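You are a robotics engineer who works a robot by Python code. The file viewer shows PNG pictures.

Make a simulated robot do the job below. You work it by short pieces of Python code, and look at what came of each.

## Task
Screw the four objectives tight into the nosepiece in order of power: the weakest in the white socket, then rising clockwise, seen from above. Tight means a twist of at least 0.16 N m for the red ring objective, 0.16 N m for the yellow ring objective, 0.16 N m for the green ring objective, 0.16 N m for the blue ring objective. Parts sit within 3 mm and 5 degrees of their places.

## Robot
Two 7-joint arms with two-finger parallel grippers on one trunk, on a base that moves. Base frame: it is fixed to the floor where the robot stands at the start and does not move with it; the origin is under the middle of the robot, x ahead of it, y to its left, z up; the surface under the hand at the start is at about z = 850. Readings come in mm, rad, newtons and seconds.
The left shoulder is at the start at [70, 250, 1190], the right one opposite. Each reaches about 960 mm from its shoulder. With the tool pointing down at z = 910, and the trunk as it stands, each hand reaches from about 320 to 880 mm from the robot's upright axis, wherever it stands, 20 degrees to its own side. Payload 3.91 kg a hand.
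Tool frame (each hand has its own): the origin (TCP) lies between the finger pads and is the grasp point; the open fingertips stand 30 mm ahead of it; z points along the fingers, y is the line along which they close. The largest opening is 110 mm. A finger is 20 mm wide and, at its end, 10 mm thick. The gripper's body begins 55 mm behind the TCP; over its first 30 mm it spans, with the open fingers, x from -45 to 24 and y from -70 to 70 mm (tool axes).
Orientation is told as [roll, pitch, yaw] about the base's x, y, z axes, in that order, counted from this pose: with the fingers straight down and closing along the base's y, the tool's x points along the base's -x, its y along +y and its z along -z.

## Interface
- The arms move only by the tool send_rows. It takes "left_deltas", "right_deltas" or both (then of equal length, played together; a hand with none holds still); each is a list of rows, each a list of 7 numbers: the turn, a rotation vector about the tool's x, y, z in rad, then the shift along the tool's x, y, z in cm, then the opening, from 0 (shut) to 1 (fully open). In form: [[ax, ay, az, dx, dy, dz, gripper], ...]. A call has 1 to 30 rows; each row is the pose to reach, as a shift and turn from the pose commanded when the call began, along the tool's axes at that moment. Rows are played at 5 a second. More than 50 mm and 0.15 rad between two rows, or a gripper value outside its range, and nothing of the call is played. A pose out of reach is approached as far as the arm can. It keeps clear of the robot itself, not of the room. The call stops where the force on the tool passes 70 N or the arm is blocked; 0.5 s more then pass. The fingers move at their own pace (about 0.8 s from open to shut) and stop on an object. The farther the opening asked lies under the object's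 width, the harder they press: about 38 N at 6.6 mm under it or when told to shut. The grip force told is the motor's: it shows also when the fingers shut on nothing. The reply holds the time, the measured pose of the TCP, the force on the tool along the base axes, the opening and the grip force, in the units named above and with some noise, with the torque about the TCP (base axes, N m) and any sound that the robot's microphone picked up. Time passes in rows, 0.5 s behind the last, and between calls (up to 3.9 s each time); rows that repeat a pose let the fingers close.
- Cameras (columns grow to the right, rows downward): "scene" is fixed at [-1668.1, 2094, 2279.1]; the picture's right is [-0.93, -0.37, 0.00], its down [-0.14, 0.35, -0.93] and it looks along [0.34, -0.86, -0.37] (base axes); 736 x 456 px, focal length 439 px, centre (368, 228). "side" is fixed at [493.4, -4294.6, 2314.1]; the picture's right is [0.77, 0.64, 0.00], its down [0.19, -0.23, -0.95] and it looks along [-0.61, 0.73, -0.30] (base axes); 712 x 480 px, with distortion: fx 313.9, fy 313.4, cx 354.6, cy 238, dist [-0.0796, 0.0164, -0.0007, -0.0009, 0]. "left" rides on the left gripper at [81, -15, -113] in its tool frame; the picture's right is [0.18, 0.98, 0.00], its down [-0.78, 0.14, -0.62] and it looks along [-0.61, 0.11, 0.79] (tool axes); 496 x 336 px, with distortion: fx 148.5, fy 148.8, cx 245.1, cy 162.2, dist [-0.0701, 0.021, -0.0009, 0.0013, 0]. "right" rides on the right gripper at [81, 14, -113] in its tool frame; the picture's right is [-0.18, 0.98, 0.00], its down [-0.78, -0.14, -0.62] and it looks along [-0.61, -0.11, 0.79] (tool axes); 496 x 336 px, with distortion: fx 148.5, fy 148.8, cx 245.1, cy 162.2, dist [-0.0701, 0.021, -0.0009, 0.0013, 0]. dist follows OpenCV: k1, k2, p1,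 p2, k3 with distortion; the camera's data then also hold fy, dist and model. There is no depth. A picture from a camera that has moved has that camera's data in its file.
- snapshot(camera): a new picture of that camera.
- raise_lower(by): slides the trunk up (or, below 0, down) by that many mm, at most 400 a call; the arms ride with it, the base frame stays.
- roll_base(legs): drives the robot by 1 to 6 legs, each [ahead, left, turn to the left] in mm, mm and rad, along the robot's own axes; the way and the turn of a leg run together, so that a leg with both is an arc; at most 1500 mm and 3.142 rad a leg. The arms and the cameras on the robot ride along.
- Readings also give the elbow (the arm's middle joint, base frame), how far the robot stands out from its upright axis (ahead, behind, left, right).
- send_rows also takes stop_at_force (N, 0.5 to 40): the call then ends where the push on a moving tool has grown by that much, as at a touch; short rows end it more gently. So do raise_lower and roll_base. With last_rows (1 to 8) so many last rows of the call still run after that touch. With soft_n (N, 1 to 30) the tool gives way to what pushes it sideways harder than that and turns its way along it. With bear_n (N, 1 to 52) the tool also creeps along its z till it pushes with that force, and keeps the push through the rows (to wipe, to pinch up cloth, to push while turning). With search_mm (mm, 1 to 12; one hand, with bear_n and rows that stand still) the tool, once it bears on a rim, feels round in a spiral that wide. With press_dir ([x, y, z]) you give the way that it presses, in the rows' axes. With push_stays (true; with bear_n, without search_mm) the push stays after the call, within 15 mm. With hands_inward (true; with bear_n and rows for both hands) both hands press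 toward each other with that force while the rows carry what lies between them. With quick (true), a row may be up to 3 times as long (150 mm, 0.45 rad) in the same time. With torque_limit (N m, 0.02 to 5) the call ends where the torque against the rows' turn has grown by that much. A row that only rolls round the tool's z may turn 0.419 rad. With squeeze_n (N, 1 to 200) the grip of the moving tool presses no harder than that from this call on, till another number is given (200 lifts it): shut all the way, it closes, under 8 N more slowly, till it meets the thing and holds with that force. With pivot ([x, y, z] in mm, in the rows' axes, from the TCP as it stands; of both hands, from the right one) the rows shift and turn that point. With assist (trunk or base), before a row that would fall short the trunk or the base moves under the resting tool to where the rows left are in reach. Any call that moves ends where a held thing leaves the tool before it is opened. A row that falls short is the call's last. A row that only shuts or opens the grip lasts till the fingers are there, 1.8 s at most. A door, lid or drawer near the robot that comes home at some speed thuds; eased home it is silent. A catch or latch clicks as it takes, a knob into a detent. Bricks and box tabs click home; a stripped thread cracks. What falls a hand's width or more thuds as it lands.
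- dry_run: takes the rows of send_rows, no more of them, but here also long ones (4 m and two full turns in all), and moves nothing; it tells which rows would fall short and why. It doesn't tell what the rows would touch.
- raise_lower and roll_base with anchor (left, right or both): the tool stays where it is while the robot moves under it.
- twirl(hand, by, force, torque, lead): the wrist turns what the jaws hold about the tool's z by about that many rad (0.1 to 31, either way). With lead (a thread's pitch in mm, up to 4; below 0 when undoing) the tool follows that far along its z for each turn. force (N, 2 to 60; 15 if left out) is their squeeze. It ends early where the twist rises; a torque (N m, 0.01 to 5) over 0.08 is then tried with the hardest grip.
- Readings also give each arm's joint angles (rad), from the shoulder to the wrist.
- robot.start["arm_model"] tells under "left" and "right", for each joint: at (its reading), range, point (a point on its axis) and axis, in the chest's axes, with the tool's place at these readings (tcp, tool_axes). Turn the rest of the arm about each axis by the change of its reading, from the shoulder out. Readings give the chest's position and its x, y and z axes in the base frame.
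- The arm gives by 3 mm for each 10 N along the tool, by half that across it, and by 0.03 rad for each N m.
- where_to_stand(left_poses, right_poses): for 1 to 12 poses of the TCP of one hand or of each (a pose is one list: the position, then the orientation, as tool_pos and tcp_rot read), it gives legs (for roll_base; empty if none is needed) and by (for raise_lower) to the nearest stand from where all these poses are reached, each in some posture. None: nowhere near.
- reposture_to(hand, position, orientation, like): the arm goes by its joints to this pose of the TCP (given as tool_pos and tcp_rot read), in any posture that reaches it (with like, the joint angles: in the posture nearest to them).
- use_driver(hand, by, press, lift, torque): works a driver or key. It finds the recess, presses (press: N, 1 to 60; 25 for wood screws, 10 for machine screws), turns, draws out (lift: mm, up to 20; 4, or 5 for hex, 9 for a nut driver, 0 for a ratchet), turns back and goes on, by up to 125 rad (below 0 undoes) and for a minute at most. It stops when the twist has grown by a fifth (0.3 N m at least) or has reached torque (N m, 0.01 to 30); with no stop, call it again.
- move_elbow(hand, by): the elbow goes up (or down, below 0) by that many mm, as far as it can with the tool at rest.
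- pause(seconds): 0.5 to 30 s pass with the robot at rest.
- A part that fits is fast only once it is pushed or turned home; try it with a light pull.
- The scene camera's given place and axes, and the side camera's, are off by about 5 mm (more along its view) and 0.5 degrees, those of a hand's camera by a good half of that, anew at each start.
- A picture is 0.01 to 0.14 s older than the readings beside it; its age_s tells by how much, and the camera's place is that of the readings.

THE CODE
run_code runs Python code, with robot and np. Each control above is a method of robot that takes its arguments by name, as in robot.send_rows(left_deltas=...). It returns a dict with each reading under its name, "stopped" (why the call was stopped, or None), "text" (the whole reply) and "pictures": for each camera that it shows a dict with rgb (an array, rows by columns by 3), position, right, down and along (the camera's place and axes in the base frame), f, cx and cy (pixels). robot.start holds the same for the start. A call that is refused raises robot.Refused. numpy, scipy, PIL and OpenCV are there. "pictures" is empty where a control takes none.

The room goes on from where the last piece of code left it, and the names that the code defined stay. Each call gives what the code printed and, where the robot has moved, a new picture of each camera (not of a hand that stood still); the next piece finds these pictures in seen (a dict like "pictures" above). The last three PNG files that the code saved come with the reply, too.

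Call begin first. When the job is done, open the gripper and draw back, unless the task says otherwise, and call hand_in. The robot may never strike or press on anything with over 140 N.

Request:
begin()

```text
The code runs in /workdir/runs/start0.
clock: 0.0
left_tool_pos: [445.3, 461.8, 1217.9]
left_tcp_rot: [0.0, 0.002, 0.001]
left_wrist_force: [0.3, -1.0, 0.4]
left_ft_torque: [0.0, 0.0, 0.02]
left_grip_width: 110.0
left_gripper_force: 0.1
left_joint angles: [-0.066, 2.046, 0.33, 1.908, 2.098, -1.63, 0.449]
left_elbow: [100.1, 600.2, 1378.7]
right_tool_pos: [340.7, 69.7, 1225.0]
right_tcp_rot: [-0.002, 0.001, 0.002]
right_wrist_force: [0.2, -0.1, 0.5]
right_ft_torque: [-0.02, 0.03, -0.01]
right_grip_width: 110.1
right_gripper_force: 0.0
right_joint angles: [2.082, 0.159, -1.389, 1.929, -1.009, 1.62, -1.309]
right_elbow: [415.8, -295.2, 1390.0]
trunk travel left (down, up): [-625.0, 315.0]
robot x, y, heading: [-0.8, -1.0, -0.001]
stands out: [500.0, 290.0, 690.0, 360.0]
chest position: [2.8, 2.2, 1190.0]
chest axes: [[1.0, 0.0, -0.0029], [0.0, 1.0, -0.0018], [0.0029, 0.0018, 1.0]]
at 0 s; pictures: scene, right, left, side
```

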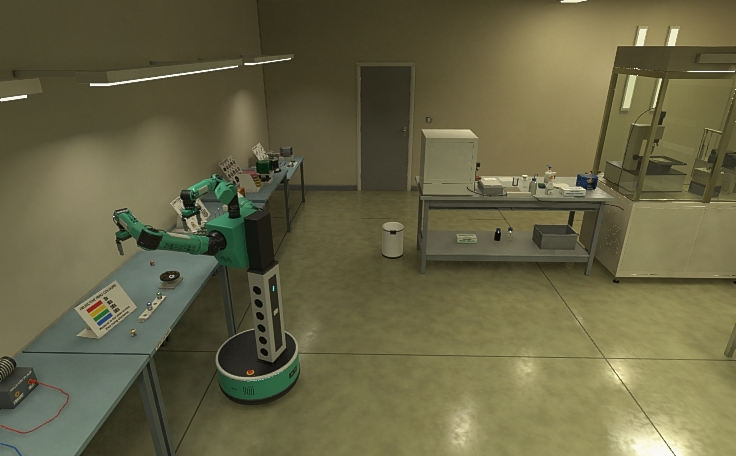

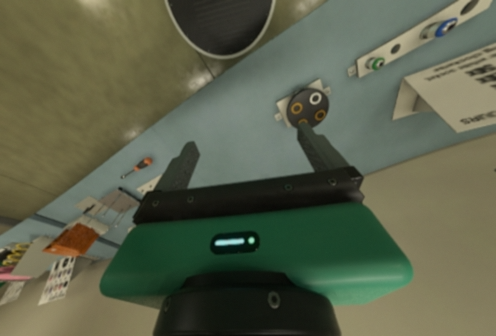

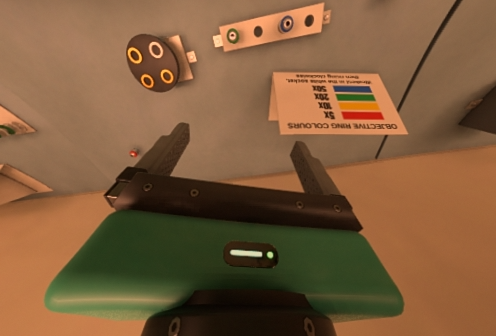

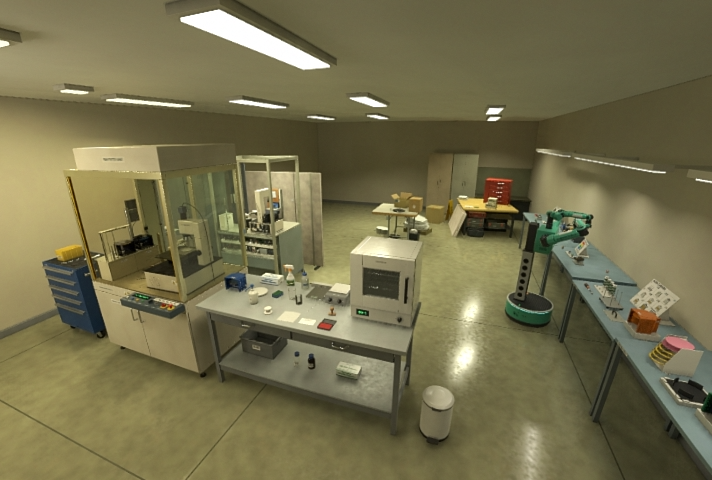

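```python
from PIL import Image
import cv2, json
S=robot.start
print(S.keys())
for k,v in S['pictures'].items():
    print(k,{a:(b if a!='rgb' else b.shape) for a,b in v.items()})
print(S['arm_model'])
def up(pic,name,box=None,s=3):
    im=Image.fromarray(pic['rgb'] if isinstance(pic,dict) else pic)
    if box: im=im.crop(box)
    im=im.resize((int(im.width*s),int(im.height*s)),Image.BICUBIC); im.save(name)
up(S['pictures']['scene'],'a.png',(40,170,300,380),5)
up(S['pictures']['left'],'b.png',(90,0,430,180),4)
up(S['pictures']['right'],'c.png',(250,0,496,180),5)
```

```text
dict_keys(['stopped', 'text', 'clock', 'left_tool_pos', 'left_tcp_rot', 'left_wrist_force', 'left_ft_torque', 'left_grip_width', 'left_gripper_force', 'left_joint angles', 'left_elbow', 'right_tool_pos', 'right_tcp_rot', 'right_wrist_force', 'right_ft_torque', 'right_grip_width', 'right_gripper_force', 'right_joint angles', 'right_elbow', 'trunk travel left (down, up)', 'robot x, y, heading', 'stands out', 'chest position', 'chest axes', 'pictures', 'arm_model'])
scene {'position': array([-1668.1,  2094. ,  2279.1]), 'right': array([-0.9284, -0.3716,  0.    ]), 'down': array([-0.1392,  0.3478, -0.9272]), 'along': array([ 0.3445, -0.8608, -0.3746]), 'f': 439.3, 'cx': 368.0, 'cy': 228.0, 'age_s': 0.076, 'rgb': (456, 736, 3)}
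right {'position': array([ 260.5,   83.7, 1339.4]), 'right': array([ 1.772e-01,  9.842e-01, -9.000e-04]), 'down': array([ 0.7758, -0.1392,  0.6154]), 'along': array([ 0.6055, -0.1098, -0.7882]), 'f': 148.5, 'cx': 245.1, 'cy': 162.2, 'fy': 148.8, 'dist': array([-0.0701,  0.021 , -0.0009,  0.0013,  0.    ]), 'model': 'radial', 'age_s': 0.037, 'rgb': (336, 496, 3)}
left {'position': array([ 365.6,  446.2, 1329.1]), 'right': array([-1.807e-01,  9.835e-01,  2.000e-04]), 'down': array([0.7753, 0.1424, 0.6153]), 'along': array([ 0.6051,  0.1114, -0.7882]), 'f': 148.5, 'cx': 245.1, 'cy': 162.2, 'fy': 148.8, 'dist': array([-0.0701,  0.021 , -0.0009,  0.0013,  0.    ]), 'model': 'radial', 'age_s': 0.042, 'rgb': (336, 496, 3)}
side {'position': array([  493.4, -4294.6,  2314.1]), 'right': array([0.771 , 0.6369, 0.    ]), 'down': array([ 0.1926, -0.2332, -0.9532]), 'along': array([-0.607 ,  0.7349, -0.3025]), 'f': 313.9, 'cx': 354.6, 'cy': 238.0, 'fy': 313.4, 'dist': array([-0.0796,  0.0164, -0.0007, -0.0009,  0.    ]), 'model': 'radial', 'age_s': 0.082, 'rgb': (480, 712, 3)}
{'left': {'at': [-0.06685, 2.04483, 0.32917, 1.90677, 2.09806, -1.63066, 0.44942], 'range': [[-1.15192, 2.96706], [-0.40143, 2.56563], [-2.56563, 2.56563], [0.03491, 2.51327], [-2.86234, 2.86234], [-2.00713, 2.00713], [-3.00197, 3.00197]], 'point': [[66.6, 172.2, 0.8], [66.6, 247.8, 1.0], [70.1, 354.5, 55.8], [97.5, 600.4, 188.4], [210.9, 565.0, 205.9], [437.1, 456.1, 221.8], [437.4, 456.3, 166.8]], 'axis': [[0.0, -1.0, -0.0018], [0.998, 0.0001, -0.0639], [-0.0292, -0.8889, -0.4572], [0.2688, 0.4336, -0.8601], [-0.8993, 0.4328, -0.0629], [-0.4334, -0.9012, -0.0048], [-0.0049, -0.0029, 1.0]], 'slides': [False, False, False, False, False, False, False], 'tcp': [438.0, 456.7, 31.8], 'tool_axes': [[-1.0, -0.001, -0.0049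], [-0.0011, 1.0, 0.0029], [0.0049, 0.0029, -1.0]]}, 'right': {'at': [2.08165, 0.15848, -1.38911, 1.92894, -1.00897, 1.61984, -1.30952], 'range': [[-1.15192, 2.96706], [-0.40143, 2.56563], [-2.56563, 2.56563], [0.03491, 2.51327], [-2.86234, 2.86234], [-2.00713, 2.00713], [-3.00197, 3.00197]], 'point': [[66.6, -176.6, 0.2], [66.6, -252.2, 0.1], [169.8, -271.2, 58.3], [411.5, -296.2, 198.8], [397.4, -178.1, 215.5], [332.5, 64.6, 228.1], [332.7, 64.8, 173.1]], 'axis': [[0.0, -1.0, -0.0018], [0.4914, 0.0016, -0.8709], [0.86, -0.1587, 0.485], [-0.5081, -0.1799, 0.8423], [-0.2581, 0.9648, 0.0504], [-0.9661, -0.2581, -0.0054], [0.0049, 0.0027, -1.0]], 'slides': [False, False, False, False, False, False, False], 'tcp': [333.4, 65.1, 38.1], 'tool_axes': [[-1.0, 0.0001, -0.0049], [0.0001, 1.0, 0.0027], [0.0049, 0.0027, -1.0]]}}
at 0 s; pictures: a.png, b.png, c.png
```

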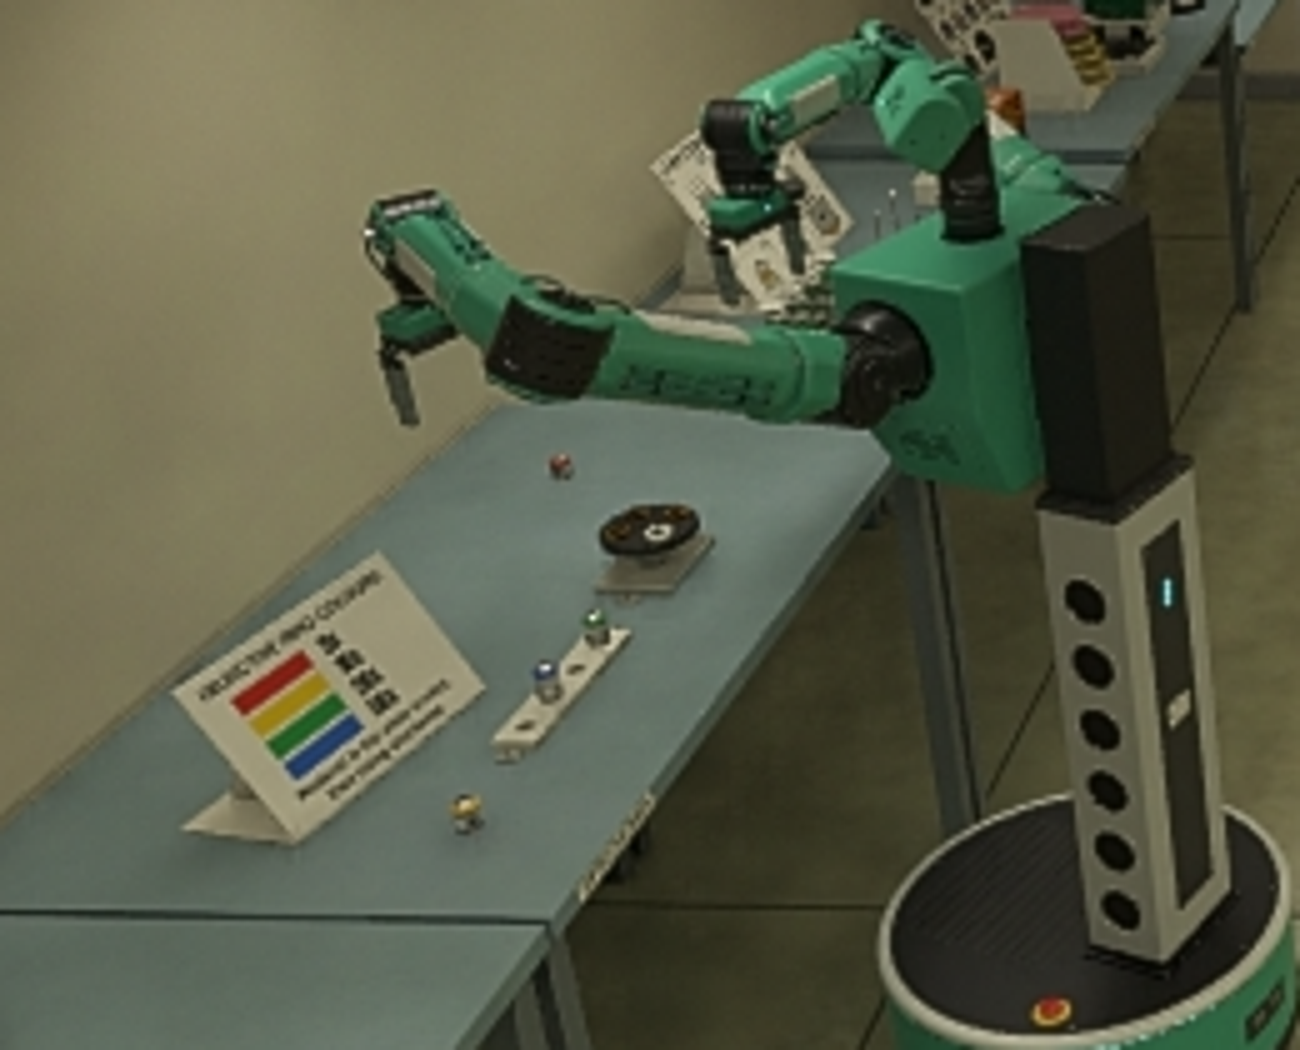

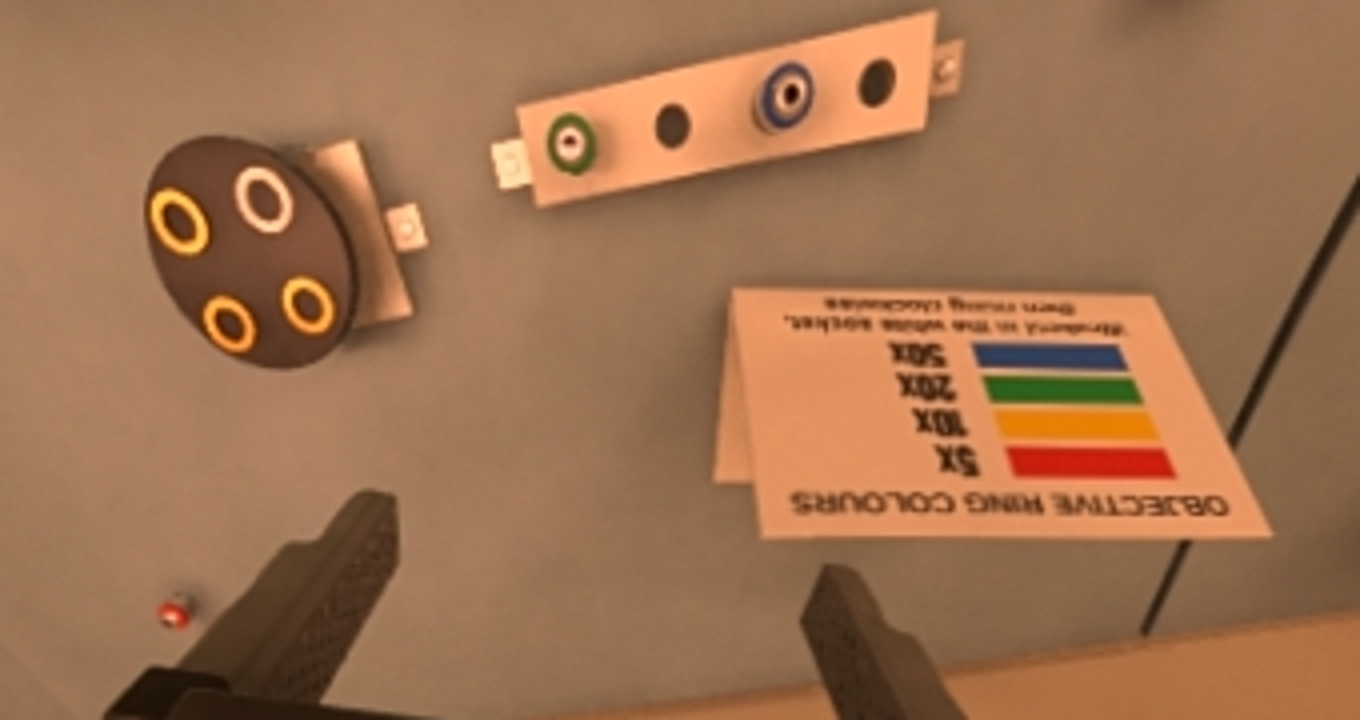

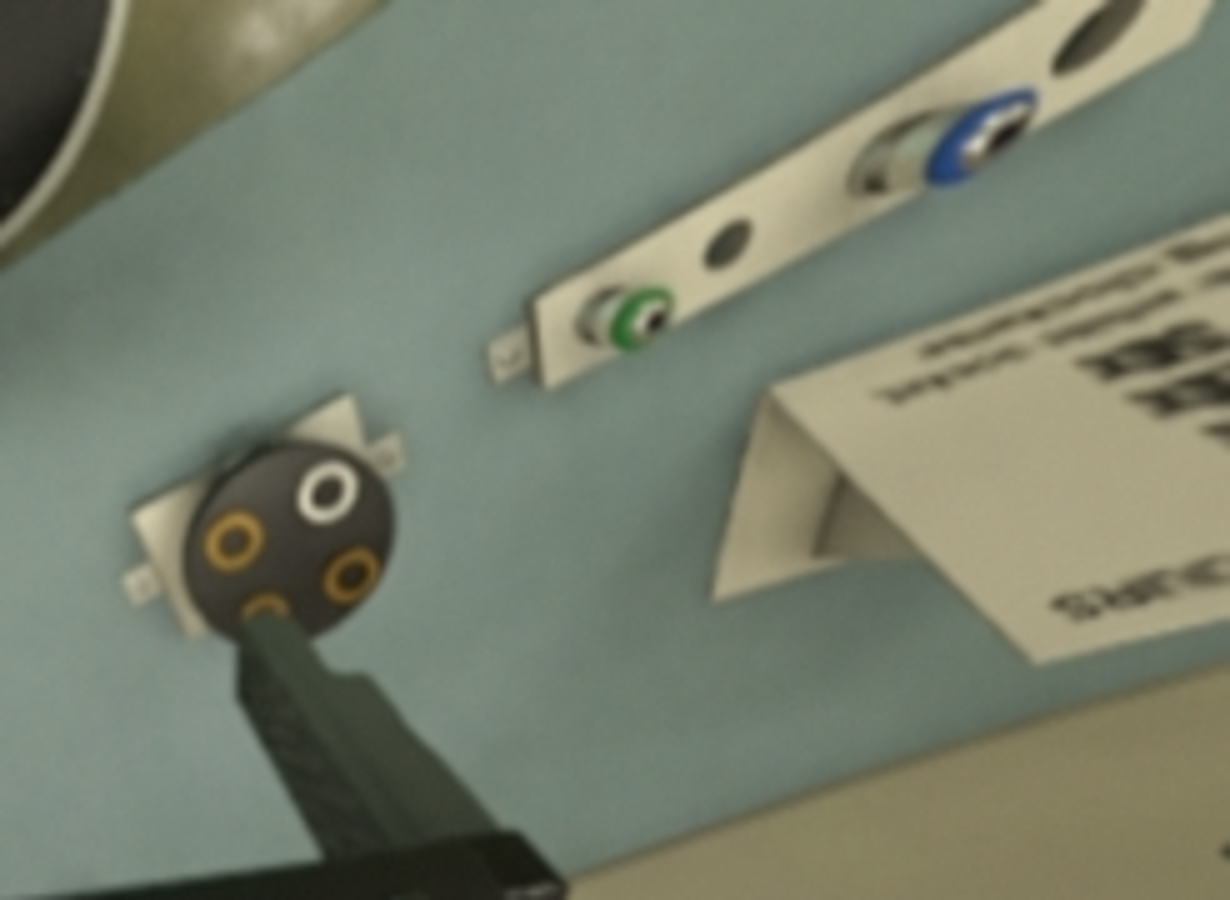

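```python
from scipy.spatial.transform import Rotation as Rot
from scipy.optimize import least_squares
np.set_printoptions(precision=3,suppress=True,linewidth=160)
def Kof(p): return np.array([[p['f'],0,p['cx']],[0,p.get('fy',p['f']),p['cy']],[0,0,1.]])
def Rcam(p):
    M=np.array([p['right'],p['down'],p['along']]).T
    u,s,vt=np.linalg.svd(M); return u@vt
def ray(p,u,v):
    d=p.get('dist',np.zeros(5))
    x=cv2.undistortPointsIter(np.array([[[u,v]]],float),Kof(p),np.array(d,float),None,None,(3,100,1e-10))[0,0]
    r=Rcam(p)@np.array([x[0],x[1],1.]); return np.array(p['position'],float),r/np.linalg.norm(r)
def proj(p,X):
    X=np.atleast_2d(X).astype(float); c=(X-p['position'])@Rcam(p)
    d=p.get('dist',np.zeros(5))
    x=c[:,0]/c[:,2];y=c[:,1]/c[:,2];r2=x*x+y*y
    k=1+d[0]*r2+d[1]*r2*r2+d[4]*r2**3
    xd=x*k+2*d[2]*x*y+d[3]*(r2+2*x*x); yd=y*k+d[2]*(r2+2*y*y)+2*d[3]*x*y
    return np.c_[p['f']*xd+p['cx'],p.get('fy',p['f'])*yd+p['cy']]
def onz(p,u,v,z):
    o,r=ray(p,u,v); return o+r*(z-o[2])/r[2]
def tri(obs):
    A=np.zeros((3,3));b=np.zeros(3)
    for p,u,v in obs:
        o,r=ray(p,u,v);M=np.eye(3)-np.outer(r,r);A+=M;b+=M@o
    X=np.linalg.solve(A,b)
    return X,[np.round(proj(p,X)[0]-[u,v],1) for p,u,v in obs]
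P=S['pictures'];L=P['left'];R_=P['right'];SC=P['scene']
def l(x,y):return (L,90+x/4-.5,y/4-.5)
def r(x,y):return (R_,250+x/5-.5,y/5-.5)
def s(x,y):return (SC,40+x/5-.5,170+y/5-.5)
print('white',tri([l(264,200),r(328,492),s(657,532)]))
print('A',tri([l(179,221),r(234,541)]))
print('B',tri([l(230,323),r(265,615)]))
print('C',tri([l(307,305),r(352,575)]))
print('green',tri([l(570,142),r(655,320),s(595,617)]))
print('blue',tri([l(791,93),r(1003,133),s(545,667)]))
print('hole',tri([l(672,125),r(728,244),s(575,668)]))
print('hole',tri([l(876,82),r(1100,35),s(526,725)]))
print('red',tri([l(172,615),s(560,460)]))
print('yellow',onz(*s(465,803),880))
print('card',[onz(*l(*q),850) for q in [(733,290),(1155,296),(715,482)]], tri([l(762,537),r(1037,664),s(380,550)]),tri([l(1272,535),s(172,690)]))
```

```text
white (array([400.529, 255.09 , 944.26 ]), [array([-0.6,  2.1]), array([4.5, 3.3]), array([2.7, 0.8])])
A (array([414.748, 199.278, 928.012]), [array([ 0.1, -0.4]), array([-0.1,  0.3])])
B (array([463.378, 218.409, 927.757]), [array([ 0.2, -0.9]), array([-0.1,  0.7])])
C (array([446.335, 267.315, 927.495]), [array([ 0.2, -0.6]), array([-0.1,  0.5])])
green (array([348.312, 415.015, 920.983]), [array([0.5, 2.3]), array([3.6, 2.8]), array([2.5, 0.5])])
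blue (array([308.186, 525.624, 923.318]), [array([0.6, 2.9]), array([4.7, 3.2]), array([2.9, 0.6])])
hole (array([328.818, 469.035, 884.532]), [array([0.2, 2.5]), array([4.3, 3.2]), array([3. , 0.7])])
hole (array([288.884, 579.394, 882.436]), [array([0.5, 3. ]), array([4.8, 2.9]), array([3. , 0.6])])
red (array([687.048, 146.938, 952.962]), [array([2.5, 1.1]), array([ 1.1, -0.4])])
yellow [252.049 717.022 880.   ]
card [array([402.209, 532.22 , 850.   ]), array([344.41 , 833.981, 850.   ]), array([542.382, 558.006, 850.   ])] (array([ 503.774,  551.152, 1041.622]), [array([1. , 3.2]), array([4.7, 4. ]), array([2.9, 1.9])]) (array([ 451.672,  846.265, 1042.397]), [array([2.5, 5.8]), array([2.7, 1.4])])
at 0 s; pictures: none, as the robot has not moved
```

```python
R0=np.diag([-1.,1,-1])
def Rrpy(rpy): return Rot.from_euler('xyz',rpy).as_matrix()@R0
def rpyR(R): return Rot.from_matrix(R@R0).as_euler('xyz')
def Ryaw(deg): return Rrpy([0,0,np.radians(deg)])
ST={'last':S,'grip':{'left':1.0,'right':1.0}}
def upd(r):
    ST['last']=r; return r
def pose(h='left',r=None):
    r=r or ST['last']; return np.array(r[h+'_tool_pos'],float),Rrpy(r[h+'_tcp_rot'])
def brief(r=None,h='left'):
    r=r or ST['last']
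    print('t',r['clock'],'pos',r[h+'_tool_pos'],'rpy',np.round(np.degrees(r[h+'_tcp_rot']),2),'F',r[h+'_wrist_force'],'T',r[h+'_ft_torque'],'w',r[h+'_grip_width'],'gf',r[h+'_gripper_force'],'stop',r['stopped'])
    print('   q',r[h+'_joint angles'],'elbow',r[h+'_elbow'])
def mkrows(p0,Rs,p1,R1,g,step=35,astep=0.12,hold=0):
    d=Rs.T@(np.array(p1,float)-p0); w=Rot.from_matrix(Rs.T@R1).as_rotvec()
    n=int(max(1,np.ceil(np.linalg.norm(d)/step),np.ceil(np.linalg.norm(w)/astep)))
    rows=[list(w*i/n)+list(d*i/n/10)+[g] for i in range(1,n+1)]
    return [[float(x) for x in q] for q in rows+[rows[-1]]*hold]
def move(p1=None,R1=None,g=None,h='left',step=35,astep=0.12,hold=1,dry=False,**kw):
    if g is None: g=ST['grip'][h]
    p0,Rs=pose(h)
    if p1 is None:p1=p0
    if R1 is None:R1=Rs
    rows=mkrows(p0,Rs,p1,R1,g,step,astep,hold)
    if dry:
        rows=mkrows(p0,Rs,p1,R1,g,max(step,60),max(astep,0.2),0)
        r=robot.dry_run(**{h+'_deltas':rows[:30]}); print(r['text']); return r
    if len(rows)>30:
        r=upd(robot.send_rows(**{h+'_deltas':rows[:26]},**kw)); ST['grip'][h]=g
        if r['stopped']: print('STOPPED',r['stopped']); return r
        return move(p1,R1,g,h,step,astep,hold,**kw)
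    r=upd(robot.send_rows(**{h+'_deltas':rows},**kw)); ST['grip'][h]=g
    if r['stopped']: print('STOPPED',r['stopped'])
    return r
move([380,-280,1225],Ryaw(0),h='right',dry=True)
move([430,235,1050],Ryaw(0),dry=True)
r=move([380,-280,1225],Ryaw(0),h='right'); print(r['text'])
```

```text
every row is in reach
every row is in reach
clock: 3.5
left_tool_pos: [444.7, 460.2, 1217.7]
left_tcp_rot: [-0.002, 0.002, 0.001]
left_wrist_force: [-0.2, 0.6, -0.5]
left_ft_torque: [-0.01, 0.02, 0.0]
left_grip_width: 110.0
left_gripper_force: 0.1
left_joint angles: [-0.068, 2.044, 0.33, 1.902, 2.1, -1.634, 0.445]
left_elbow: [102.3, 603.0, 1373.3]
right_tool_pos: [378.5, -283.3, 1225.7]
right_tcp_rot: [-0.002, 0.001, 0.002]
right_wrist_force: [0.0, 0.0, 0.7]
right_ft_torque: [0.0, 0.0, 0.0]
right_grip_width: 110.1
right_gripper_force: 0.1
right_joint angles: [1.972, 1.108, -1.29, 2.213, -1.014, 1.95, -1.902]
right_elbow: [248.1, -597.9, 1271.0]
right joints allow a turn about the tool's z of: [5.061, -1.047]
trunk travel left (down, up): [-625.0, 315.0]
robot x, y, heading: [-0.8, -1.0, -0.001]
stands out: [497.0, 290.0, 688.0, 674.0]
chest position: [2.8, 0.1, 1189.1]
chest axes: [[1.0, -0.0001, -0.0026], [0.0001, 1.0, -0.0004], [0.0026, 0.0004, 1.0]]
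at 4 s; pictures: scene, right, side
```

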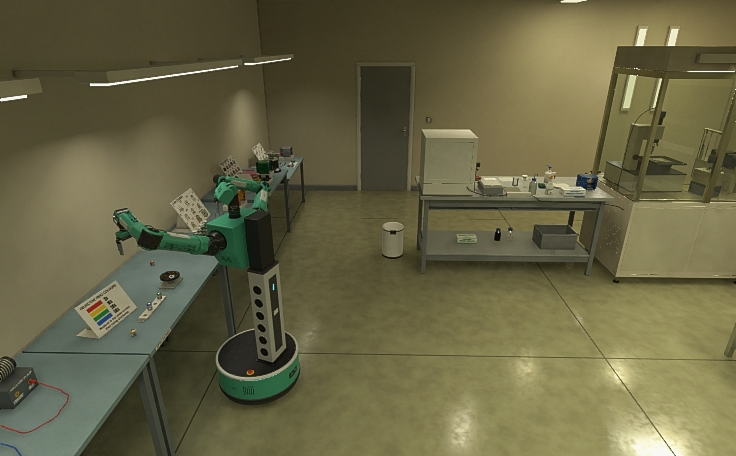

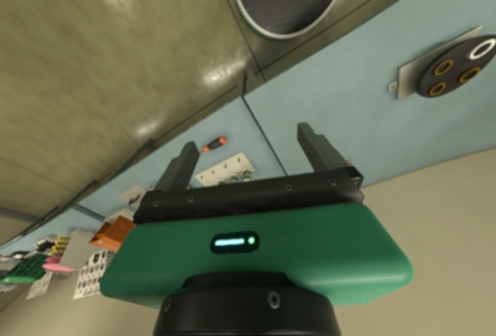

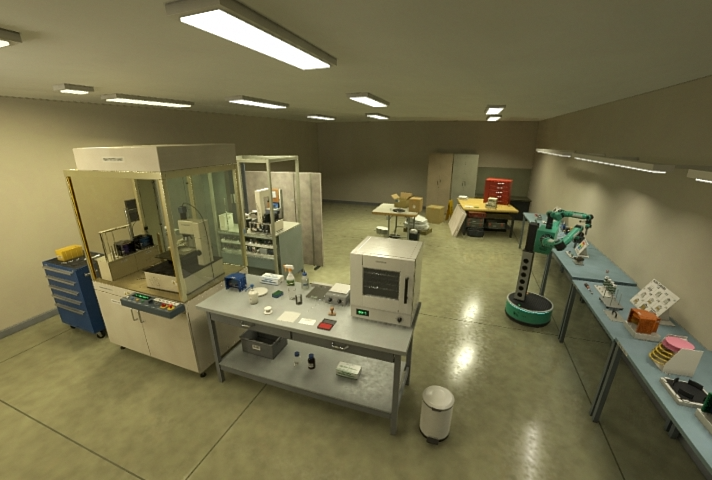

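```python
VIEWS=[]
def snap(tag='',h='left'):
    r=robot.snapshot(camera=h)
    p=r['pictures'][h]; p=dict(p); p['tag']=tag
    rr=r if (h+'_tool_pos') in r else ST['last']
    p['tp'],p['tR']=pose(h,rr)
    VIEWS.append(p); return p
r=move([450,250,1130],Ryaw(0)); r=move([450,240,1010],Ryaw(0),hold=3); print(r['text'])
rr=robot.snapshot(camera='left'); print(rr.keys(), rr['text'])
p=snap('n0'); up(p,'a.png',None,3)
```

```text
clock: 8.0
left_tool_pos: [448.0, 241.0, 1009.8]
left_tcp_rot: [0.003, -0.002, 0.001]
left_wrist_force: [0.3, -0.5, 0.0]
left_mean force: [0.13, -0.4, -0.41]
left_ft_torque: [-0.04, 0.04, -0.03]
left_grip_width: 110.0
left_gripper_force: 0.1
left_joint angles: [-0.782, 2.363, 0.658, 2.236, 1.848, -1.037, 1.131]
left_elbow: [287.6, 521.8, 1387.4]
right_tool_pos: [378.7, -283.6, 1225.8]
right_tcp_rot: [0.0, 0.001, 0.002]
right_wrist_force: [-0.4, -0.5, 0.2]
right_mean force: [-0.2, -0.34, 0.03]
right_ft_torque: [-0.01, -0.04, -0.03]
right_grip_width: 110.1
right_gripper_force: 0.0
right_joint angles: [1.972, 1.108, -1.29, 2.213, -1.011, 1.95, -1.899]
right_elbow: [246.0, -598.4, 1267.6]
left joints allow a turn about the tool's z of: [4.189, -1.92]
trunk travel left (down, up): [-625.0, 315.0]
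robot x, y, heading: [-0.8, -1.0, -0.001]
stands out: [502.0, 290.0, 605.0, 675.0]
chest position: [3.5, 0.1, 1188.5]
chest axes: [[1.0, 0.0, -0.0032], [0.0, 1.0, 0.0002], [0.0032, -0.0002, 1.0]]
dict_keys(['stopped', 'text', 'taken', 'pictures']) taken
at 8 s; pictures: scene, left, side, a.png
```

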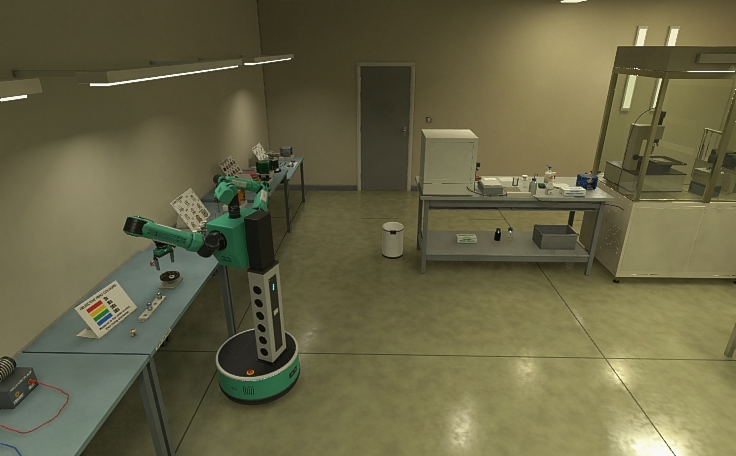

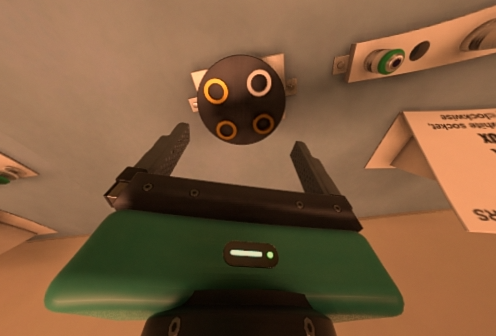

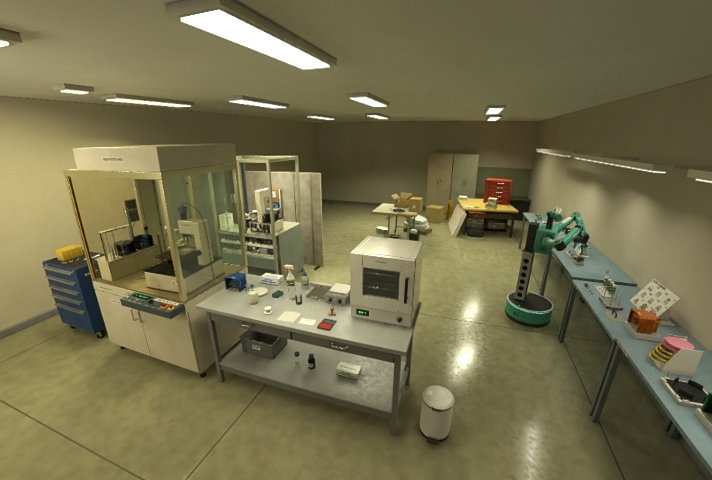

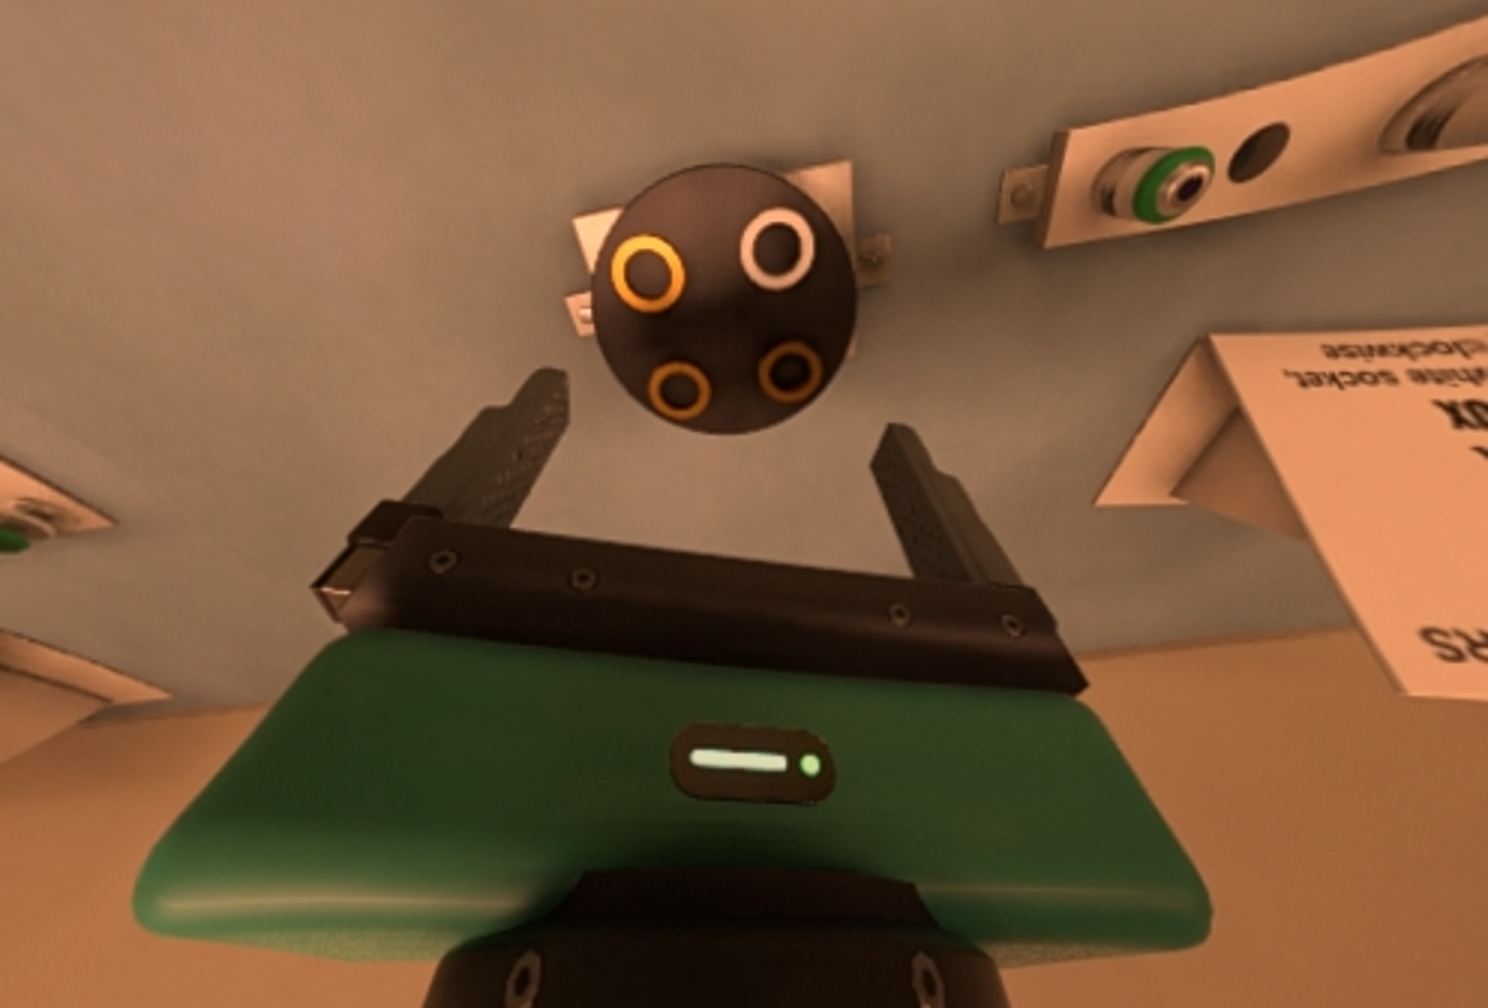

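```python
C0=np.array([430,235.])
def view_at(yaw,z,off=20,side=0,tag=''):
    a=np.radians(yaw); p=C0+off*np.array([np.cos(a),np.sin(a)])+side*np.array([-np.sin(a),np.cos(a)])
    r=move([p[0],p[1],z],Ryaw(yaw),hold=3); brief()
    return snap(tag)
for yaw,z,off,side in [(0,985,0,0),(45,990,20,0),(90,990,0,0),(0,1060,60,0),(-45,990,20,0),(-90,990,0,0),(-135,990,20,0),(-180,990,0,0),(-180,1060,40,30),(-90,1040,60,-30),(0,990,60,40),(0,990,40,-50)]:
    view_at(yaw,z,off,side,'n')
ims=[v['rgb'][0:220,100:400] for v in VIEWS[1:]]
M=np.vstack([np.hstack(ims[i:i+4]) for i in (0,4,8)]); up(M,'a.png',None,1.4)
```

```text
t 8.9 pos [429.9, 235.8, 984.2] rpy [ 0.17 -0.23  0.06] F [0.6, 0.1, -0.3] T [-0.01, -0.02, 0.02] w 110.0 gf 0.1 stop None
   q [-0.819, 2.384, 0.628, 2.288, 1.766, -0.972, 1.218] elbow [298.2, 515.5, 1382.1]
t 11.0 pos [445.7, 248.7, 990.3] rpy [ 0.06  0.06 44.86] F [0.3, -0.2, 0.0] T [-0.02, -0.02, -0.02] w 110.0 gf 0.1 stop None
   q [-0.771, 2.395, 0.567, 2.239, 1.834, -0.948, 1.899] elbow [290.7, 512.7, 1394.8]
t 13.1 pos [429.4, 236.2, 990.2] rpy [ 0.   -0.06 90.13] F [0.2, 0.7, 1.2] T [-0.01, -0.05, 0.01] w 110.0 gf 0.1 stop None
   q [-0.759, 2.431, 0.564, 2.286, 1.82, -0.915, 2.754] elbow [296.0, 500.1, 1404.9]
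t 16.6 pos [491.4, 234.7, 1060.5] rpy [-0.11  0.   -0.23] F [-0.3, 0.5, -0.2] T [0.0, 0.0, 0.0] w 110.0 gf 0.1 stop None
   q [-0.819, 2.351, 0.822, 2.091, 1.948, -1.197, 1.033] elbow [293.0, 525.8, 1379.0]
t 18.7 pos [442.7, 220.7, 989.6] rpy [ -0.23   0.   -44.86] F [-0.4, 0.3, 0.3] T [-0.01, -0.02, -0.01] w 110.0 gf 0.1 stop None
   q [-0.967, 2.327, 0.831, 2.244, 1.738, -1.114, 0.456] elbow [313.5, 531.4, 1338.9]
t 20.8 pos [428.9, 233.6, 990.6] rpy [  0.29   0.17 -89.9 ] F [0.0, -0.2, 0.4] T [0.01, -0.03, 0.0] w 110.0 gf 0.0 stop None
   q [-0.922, 2.286, 0.789, 2.288, 1.723, -1.114, -0.333] elbow [296.4, 542.7, 1344.2]
t 22.9 pos [418.2, 223.0, 989.7] rpy [   0.06   -0.23 -135.28] F [0.6, 0.9, 0.0] T [-0.03, 0.03, 0.01] w 110.0 gf 0.1 stop None
   q [-0.953, 2.293, 0.829, 2.32, 1.71, -1.122, -1.072] elbow [304.2, 540.8, 1339.7]
t 25.0 pos [429.8, 234.5, 989.3] rpy [  -0.06   -0.34 -180.02] F [0.5, 0.2, 0.1] T [0.0, 0.01, 0.02] w 110.0 gf 0.1 stop None
   q [-0.934, 2.285, 0.794, 2.286, 1.723, -1.117, -1.906] elbow [297.3, 541.6, 1341.4]
t 26.3 pos [389.2, 205.8, 1060.5] rpy [  -0.23    0.17 -179.85] F [0.1, 0.0, 0.2] T [0.03, 0.03, -0.03] w 110.0 gf 0.0 stop None
   q [-0.789, 2.306, 0.908, 2.384, 1.899, -1.204, -1.824] elbow [277.3, 536.7, 1378.3]
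t 29.9 pos [400.1, 172.8, 1040.7] rpy [  0.06  -0.34 -89.84] F [-0.1, 0.7, -0.6] T [-0.02, -0.01, 0.0] w 110.0 gf 0.1 stop None
   q [-0.822, 2.44, 0.874, 2.344, 1.888, -1.087, -0.201] elbow [310.5, 494.1, 1395.9]
t 33.4 pos [490.1, 273.8, 990.9] rpy [0.   0.   0.06] F [0.1, -0.3, -0.4] T [-0.03, 0.02, 0.0] w 110.0 gf 0.2 stop None
   q [-0.812, 2.367, 0.576, 2.105, 1.866, -0.99, 0.976] elbow [289.8, 521.1, 1380.0]
t 34.7 pos [470.4, 186.9, 988.8] rpy [ 0.11  0.   -0.06] F [0.4, 0.0, -0.6] T [0.0, 0.01, -0.01] w 110.0 gf 0.1 stop None
   q [-0.922, 2.512, 0.759, 2.15, 1.841, -0.993, 1.225] elbow [345.5, 472.2, 1379.1]
at 35 s; pictures: scene, left, side, a.png
```

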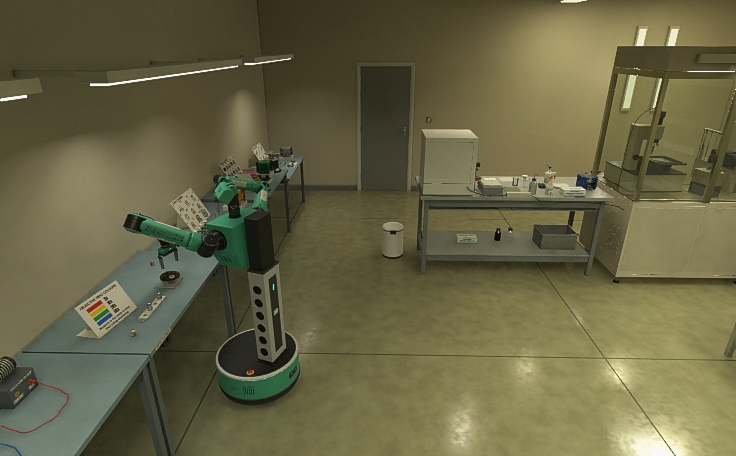

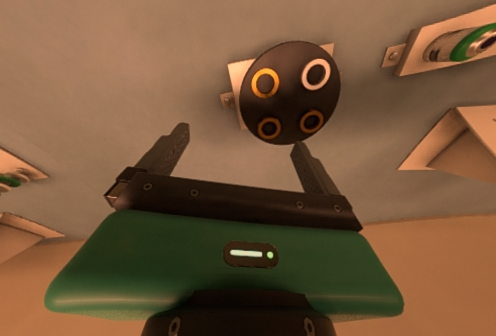

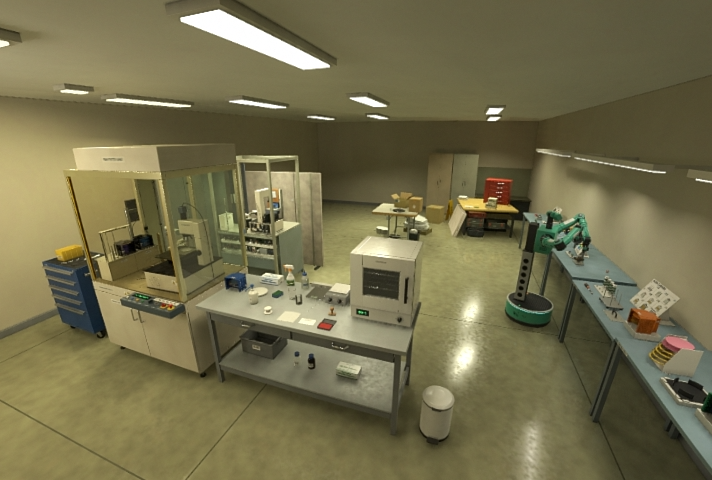

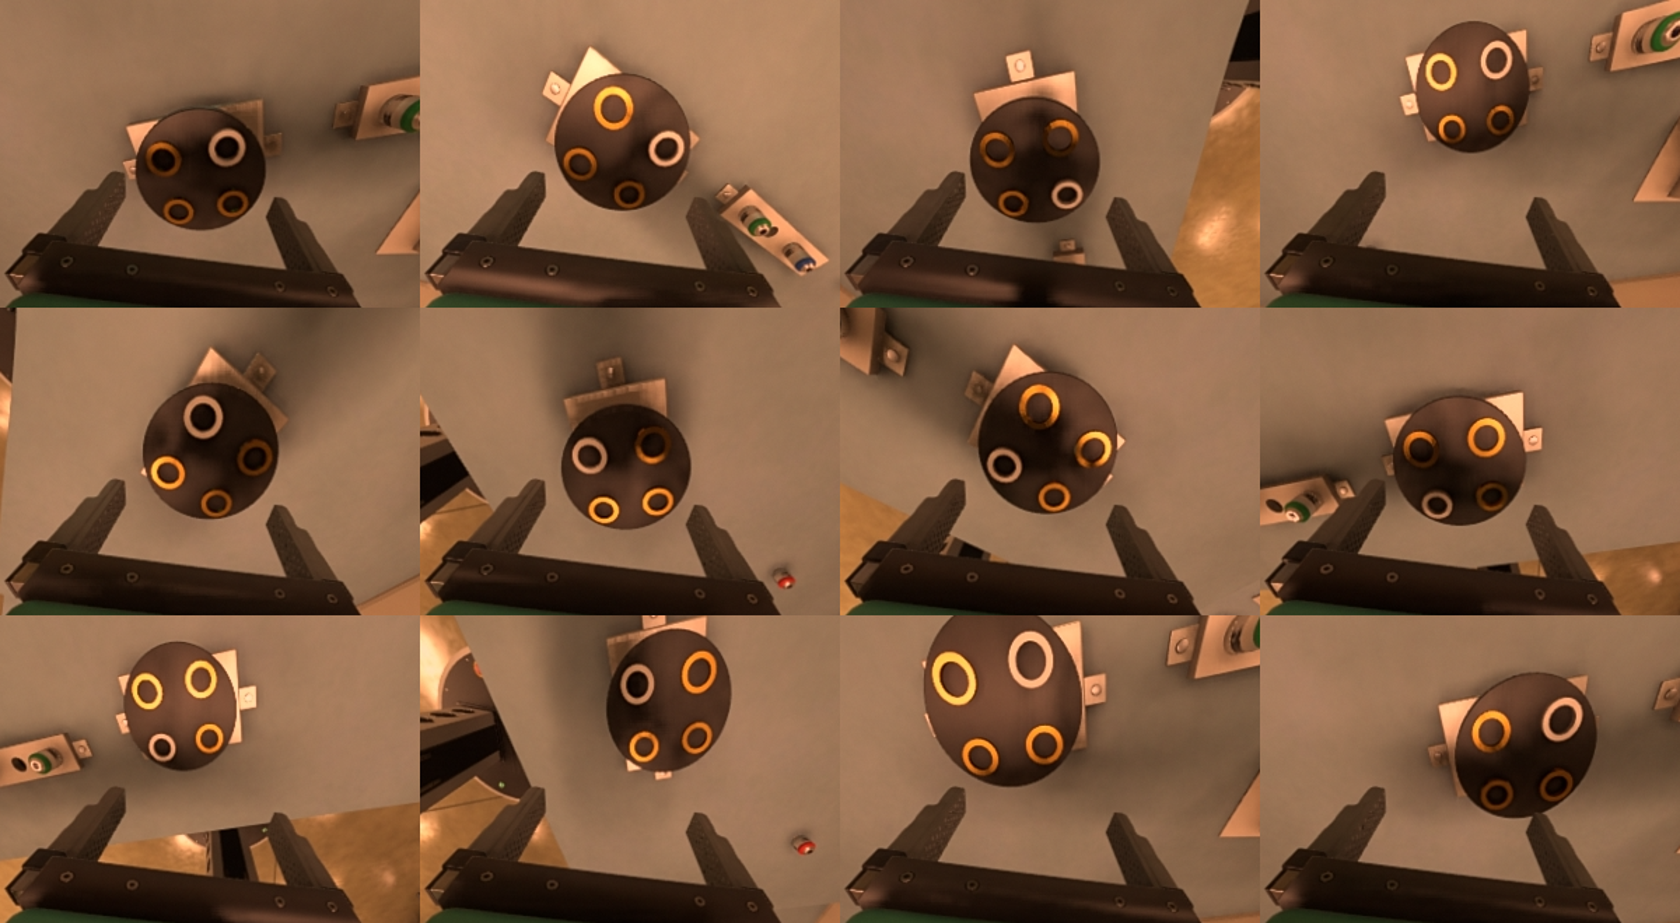

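```python
from scipy import ndimage as ndi
def rect(p,c,z,half=70,res=0.25):
    n=int(2*half/res); g=(np.arange(n)-(n-1)/2)*res
    X=c[0]-g[:,None]+0*g[None,:]; Y=c[1]-g[None,:]+0*g[:,None]   # up=+x, left=+y
    uv=proj(p,np.c_[X.ravel(),Y.ravel(),np.full(X.size,z)]).astype(np.float32).reshape(n,n,2)
    return cv2.remap(p['rgb'],uv[...,0],uv[...,1],cv2.INTER_CUBIC),X,Y
def samp(p,X,ch=None):
    uv=proj(p,X); im=p['rgb'].astype(float)
    im=im.mean(2) if ch is None else im[...,ch]
    return ndi.map_coordinates(im,[uv[:,1],uv[:,0]],order=1,mode='nearest')
def ringfit(p,c,z,rad=10.0,search=7):
    im,X,Y=rect(p,c,z,half=24,res=0.25); g=np.log(im[...,0].astype(float)+10)
    yy,xx=np.mgrid[-60:61,-60:61]*0.25; rr=np.hypot(xx,yy)
    T=np.exp(-((rr-rad)/1.6)**2)
    m=cv2.matchTemplate(g.astype(np.float32),T.astype(np.float32),cv2.TM_CCOEFF_NORMED)
    i,j=np.unravel_index(m.argmax(),m.shape)
    c=np.array([X[i+60,j+60],Y[i+60,j+60]])
    # refine by radial edges
    for it in range(2):
        th=np.linspace(0,2*np.pi,48,endpoint=False); rs=np.arange(4,17,0.1)
        pts=np.c_[(c[0]+rs[None]*np.cos(th)[:,None]).ravel(),(c[1]+rs[None]*np.sin(th)[:,None]).ravel(),np.full(len(th)*len(rs),z)]
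        v=samp(p,pts,0).reshape(len(th),-1); d=ndi.gaussian_filter1d(v,5,axis=1,order=1)
        ri=rs[np.argmax(d*(rs<rad+.5),1)]; ro=rs[np.argmin(d*(rs>rad-.5),1)]
        A=np.c_[np.cos(th),np.sin(th),np.ones_like(th)]
        fo=least_squares(lambda x:A@x-ro,[0,0,12],loss='soft_l1',f_scale=.2).x
        fi=least_squares(lambda x:A@x-ri,[0,0,8],loss='soft_l1',f_scale=.2).x
        c=c+(fo[:2]+fi[:2])/2
    return np.r_[c,z],fi[2],fo[2],m.max()
SK0={'W':[397,250],'A':[414.7,199.3],'B':[463.4,218.4],'C':[446.3,267.3]}
OBS=[]
for i,p in enumerate(VIEWS):
    out=[]
    for k,c in SK0.items():
        X,ri,ro,sc=ringfit(p,c,927)
        OBS.append((i,k,proj(p,X)[0],ri,ro,sc)); out.append(f"{k} {X[0]:.1f} {X[1]:.1f} r{ri:.1f}/{ro:.1f} {sc:.2f}")
    print(i,' | '.join(out))
ims=[rect(p,C0,927,70,.4)[0] for p in VIEWS[1:]]
up(np.vstack([np.hstack(ims[i:i+4]) for i in (0,4,8)]),'a.png',None,1)
for p in VIEWS[:4]:
    print(p['tR'].T@(p['position']-p['tp']), (p['tR'].T@Rcam(p)).T.ravel())
```

```text
0 W 397.2 247.3 r9.8/14.5 0.35 | A 415.6 197.5 r9.8/14.6 0.31 | B 465.0 215.8 r9.7/14.4 0.32 | C 446.8 265.2 r9.7/14.5 0.33
1 W 397.9 248.3 r9.6/14.6 0.37 | A 416.5 198.5 r9.8/14.4 0.22 | B 466.0 216.8 r9.7/14.4 0.26 | C 447.8 266.5 r9.7/14.4 0.31
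2 W 401.6 246.7 r9.7/14.6 0.33 | A 420.1 196.6 r9.9/14.7 0.29 | B 470.3 215.0 r9.9/14.5 0.28 | C 451.8 264.9 r9.8/14.6 0.22
3 W 406.2 247.7 r9.6/14.5 0.39 | A 424.0 196.1 r9.2/11.6 0.43 | B 474.1 216.6 r9.7/14.3 0.23 | C 455.8 265.9 r9.6/14.3 0.35
4 W 397.9 247.1 r9.9/14.6 0.25 | A 416.5 196.6 r9.6/15.0 0.31 | B 466.8 215.0 r9.8/14.6 0.30 | C 448.2 265.3 r9.9/14.5 0.30
5 W 396.4 252.6 r9.8/14.7 0.29 | A 415.0 202.3 r9.7/14.8 0.30 | B 465.0 220.8 r9.9/14.5 0.27 | C 446.5 271.1 r9.8/14.7 0.19
6 W 398.7 256.6 r9.8/14.7 0.31 | A 417.1 206.5 r9.5/14.8 0.36 | B 467.1 224.9 r9.7/14.7 0.33 | C 448.7 274.8 r9.9/14.4 0.24
7 W 402.9 257.8 r9.8/14.7 0.34 | A 421.3 207.8 r9.8/14.5 0.30 | B 471.5 226.0 r9.8/14.7 0.23 | C 453.0 276.1 r10.0/14.6 0.26
8 W 406.1 253.9 r9.7/14.5 0.35 | A 424.5 204.4 r9.6/14.3 0.23 | B 474.1 222.5 r9.9/14.5 0.31 | C 436.6 263.7 r7.7/12.4 0.20
9 W 407.3 256.3 r9.7/14.7 0.28 | A 425.7 206.2 r9.8/14.7 0.28 | B 461.5 209.8 r6.6/12.8 0.23 | C 457.4 274.9 r9.7/14.9 0.26
10 W 397.8 256.8 r9.8/14.6 0.29 | A 416.1 206.7 r9.8/14.6 0.34 | B 466.3 225.1 r9.9/14.5 0.30 | C 448.2 275.2 r10.0/14.6 0.28
11 W 399.9 248.5 r9.9/14.6 0.26 | A 418.4 198.2 r9.8/14.7 0.27 | B 468.5 216.5 r9.9/14.6 0.27 | C 450.2 266.7 r9.9/14.5 0.27
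12 W 399.1 246.1 r9.9/14.5 0.31 | A 417.5 195.9 r9.9/14.6 0.26 | B 467.4 214.1 r9.8/14.6 0.28 | C 449.0 264.0 r9.8/14.4 0.28
[  80.493  -15.086 -111.107] [ 0.177  0.984  0.002 -0.774  0.141 -0.617 -0.607  0.108  0.787]
[  80.068  -15.083 -112.167] [ 0.178  0.984  0.001 -0.776  0.14  -0.615 -0.605  0.109  0.788]
[  80.121  -15.352 -113.635] [ 0.178  0.984  0.001 -0.776  0.141 -0.615 -0.605  0.108  0.789]
[  80.724  -15.722 -111.081] [ 0.176  0.984  0.001 -0.777  0.139 -0.615 -0.605  0.107  0.789]
at 35 s; pictures: a.png
```

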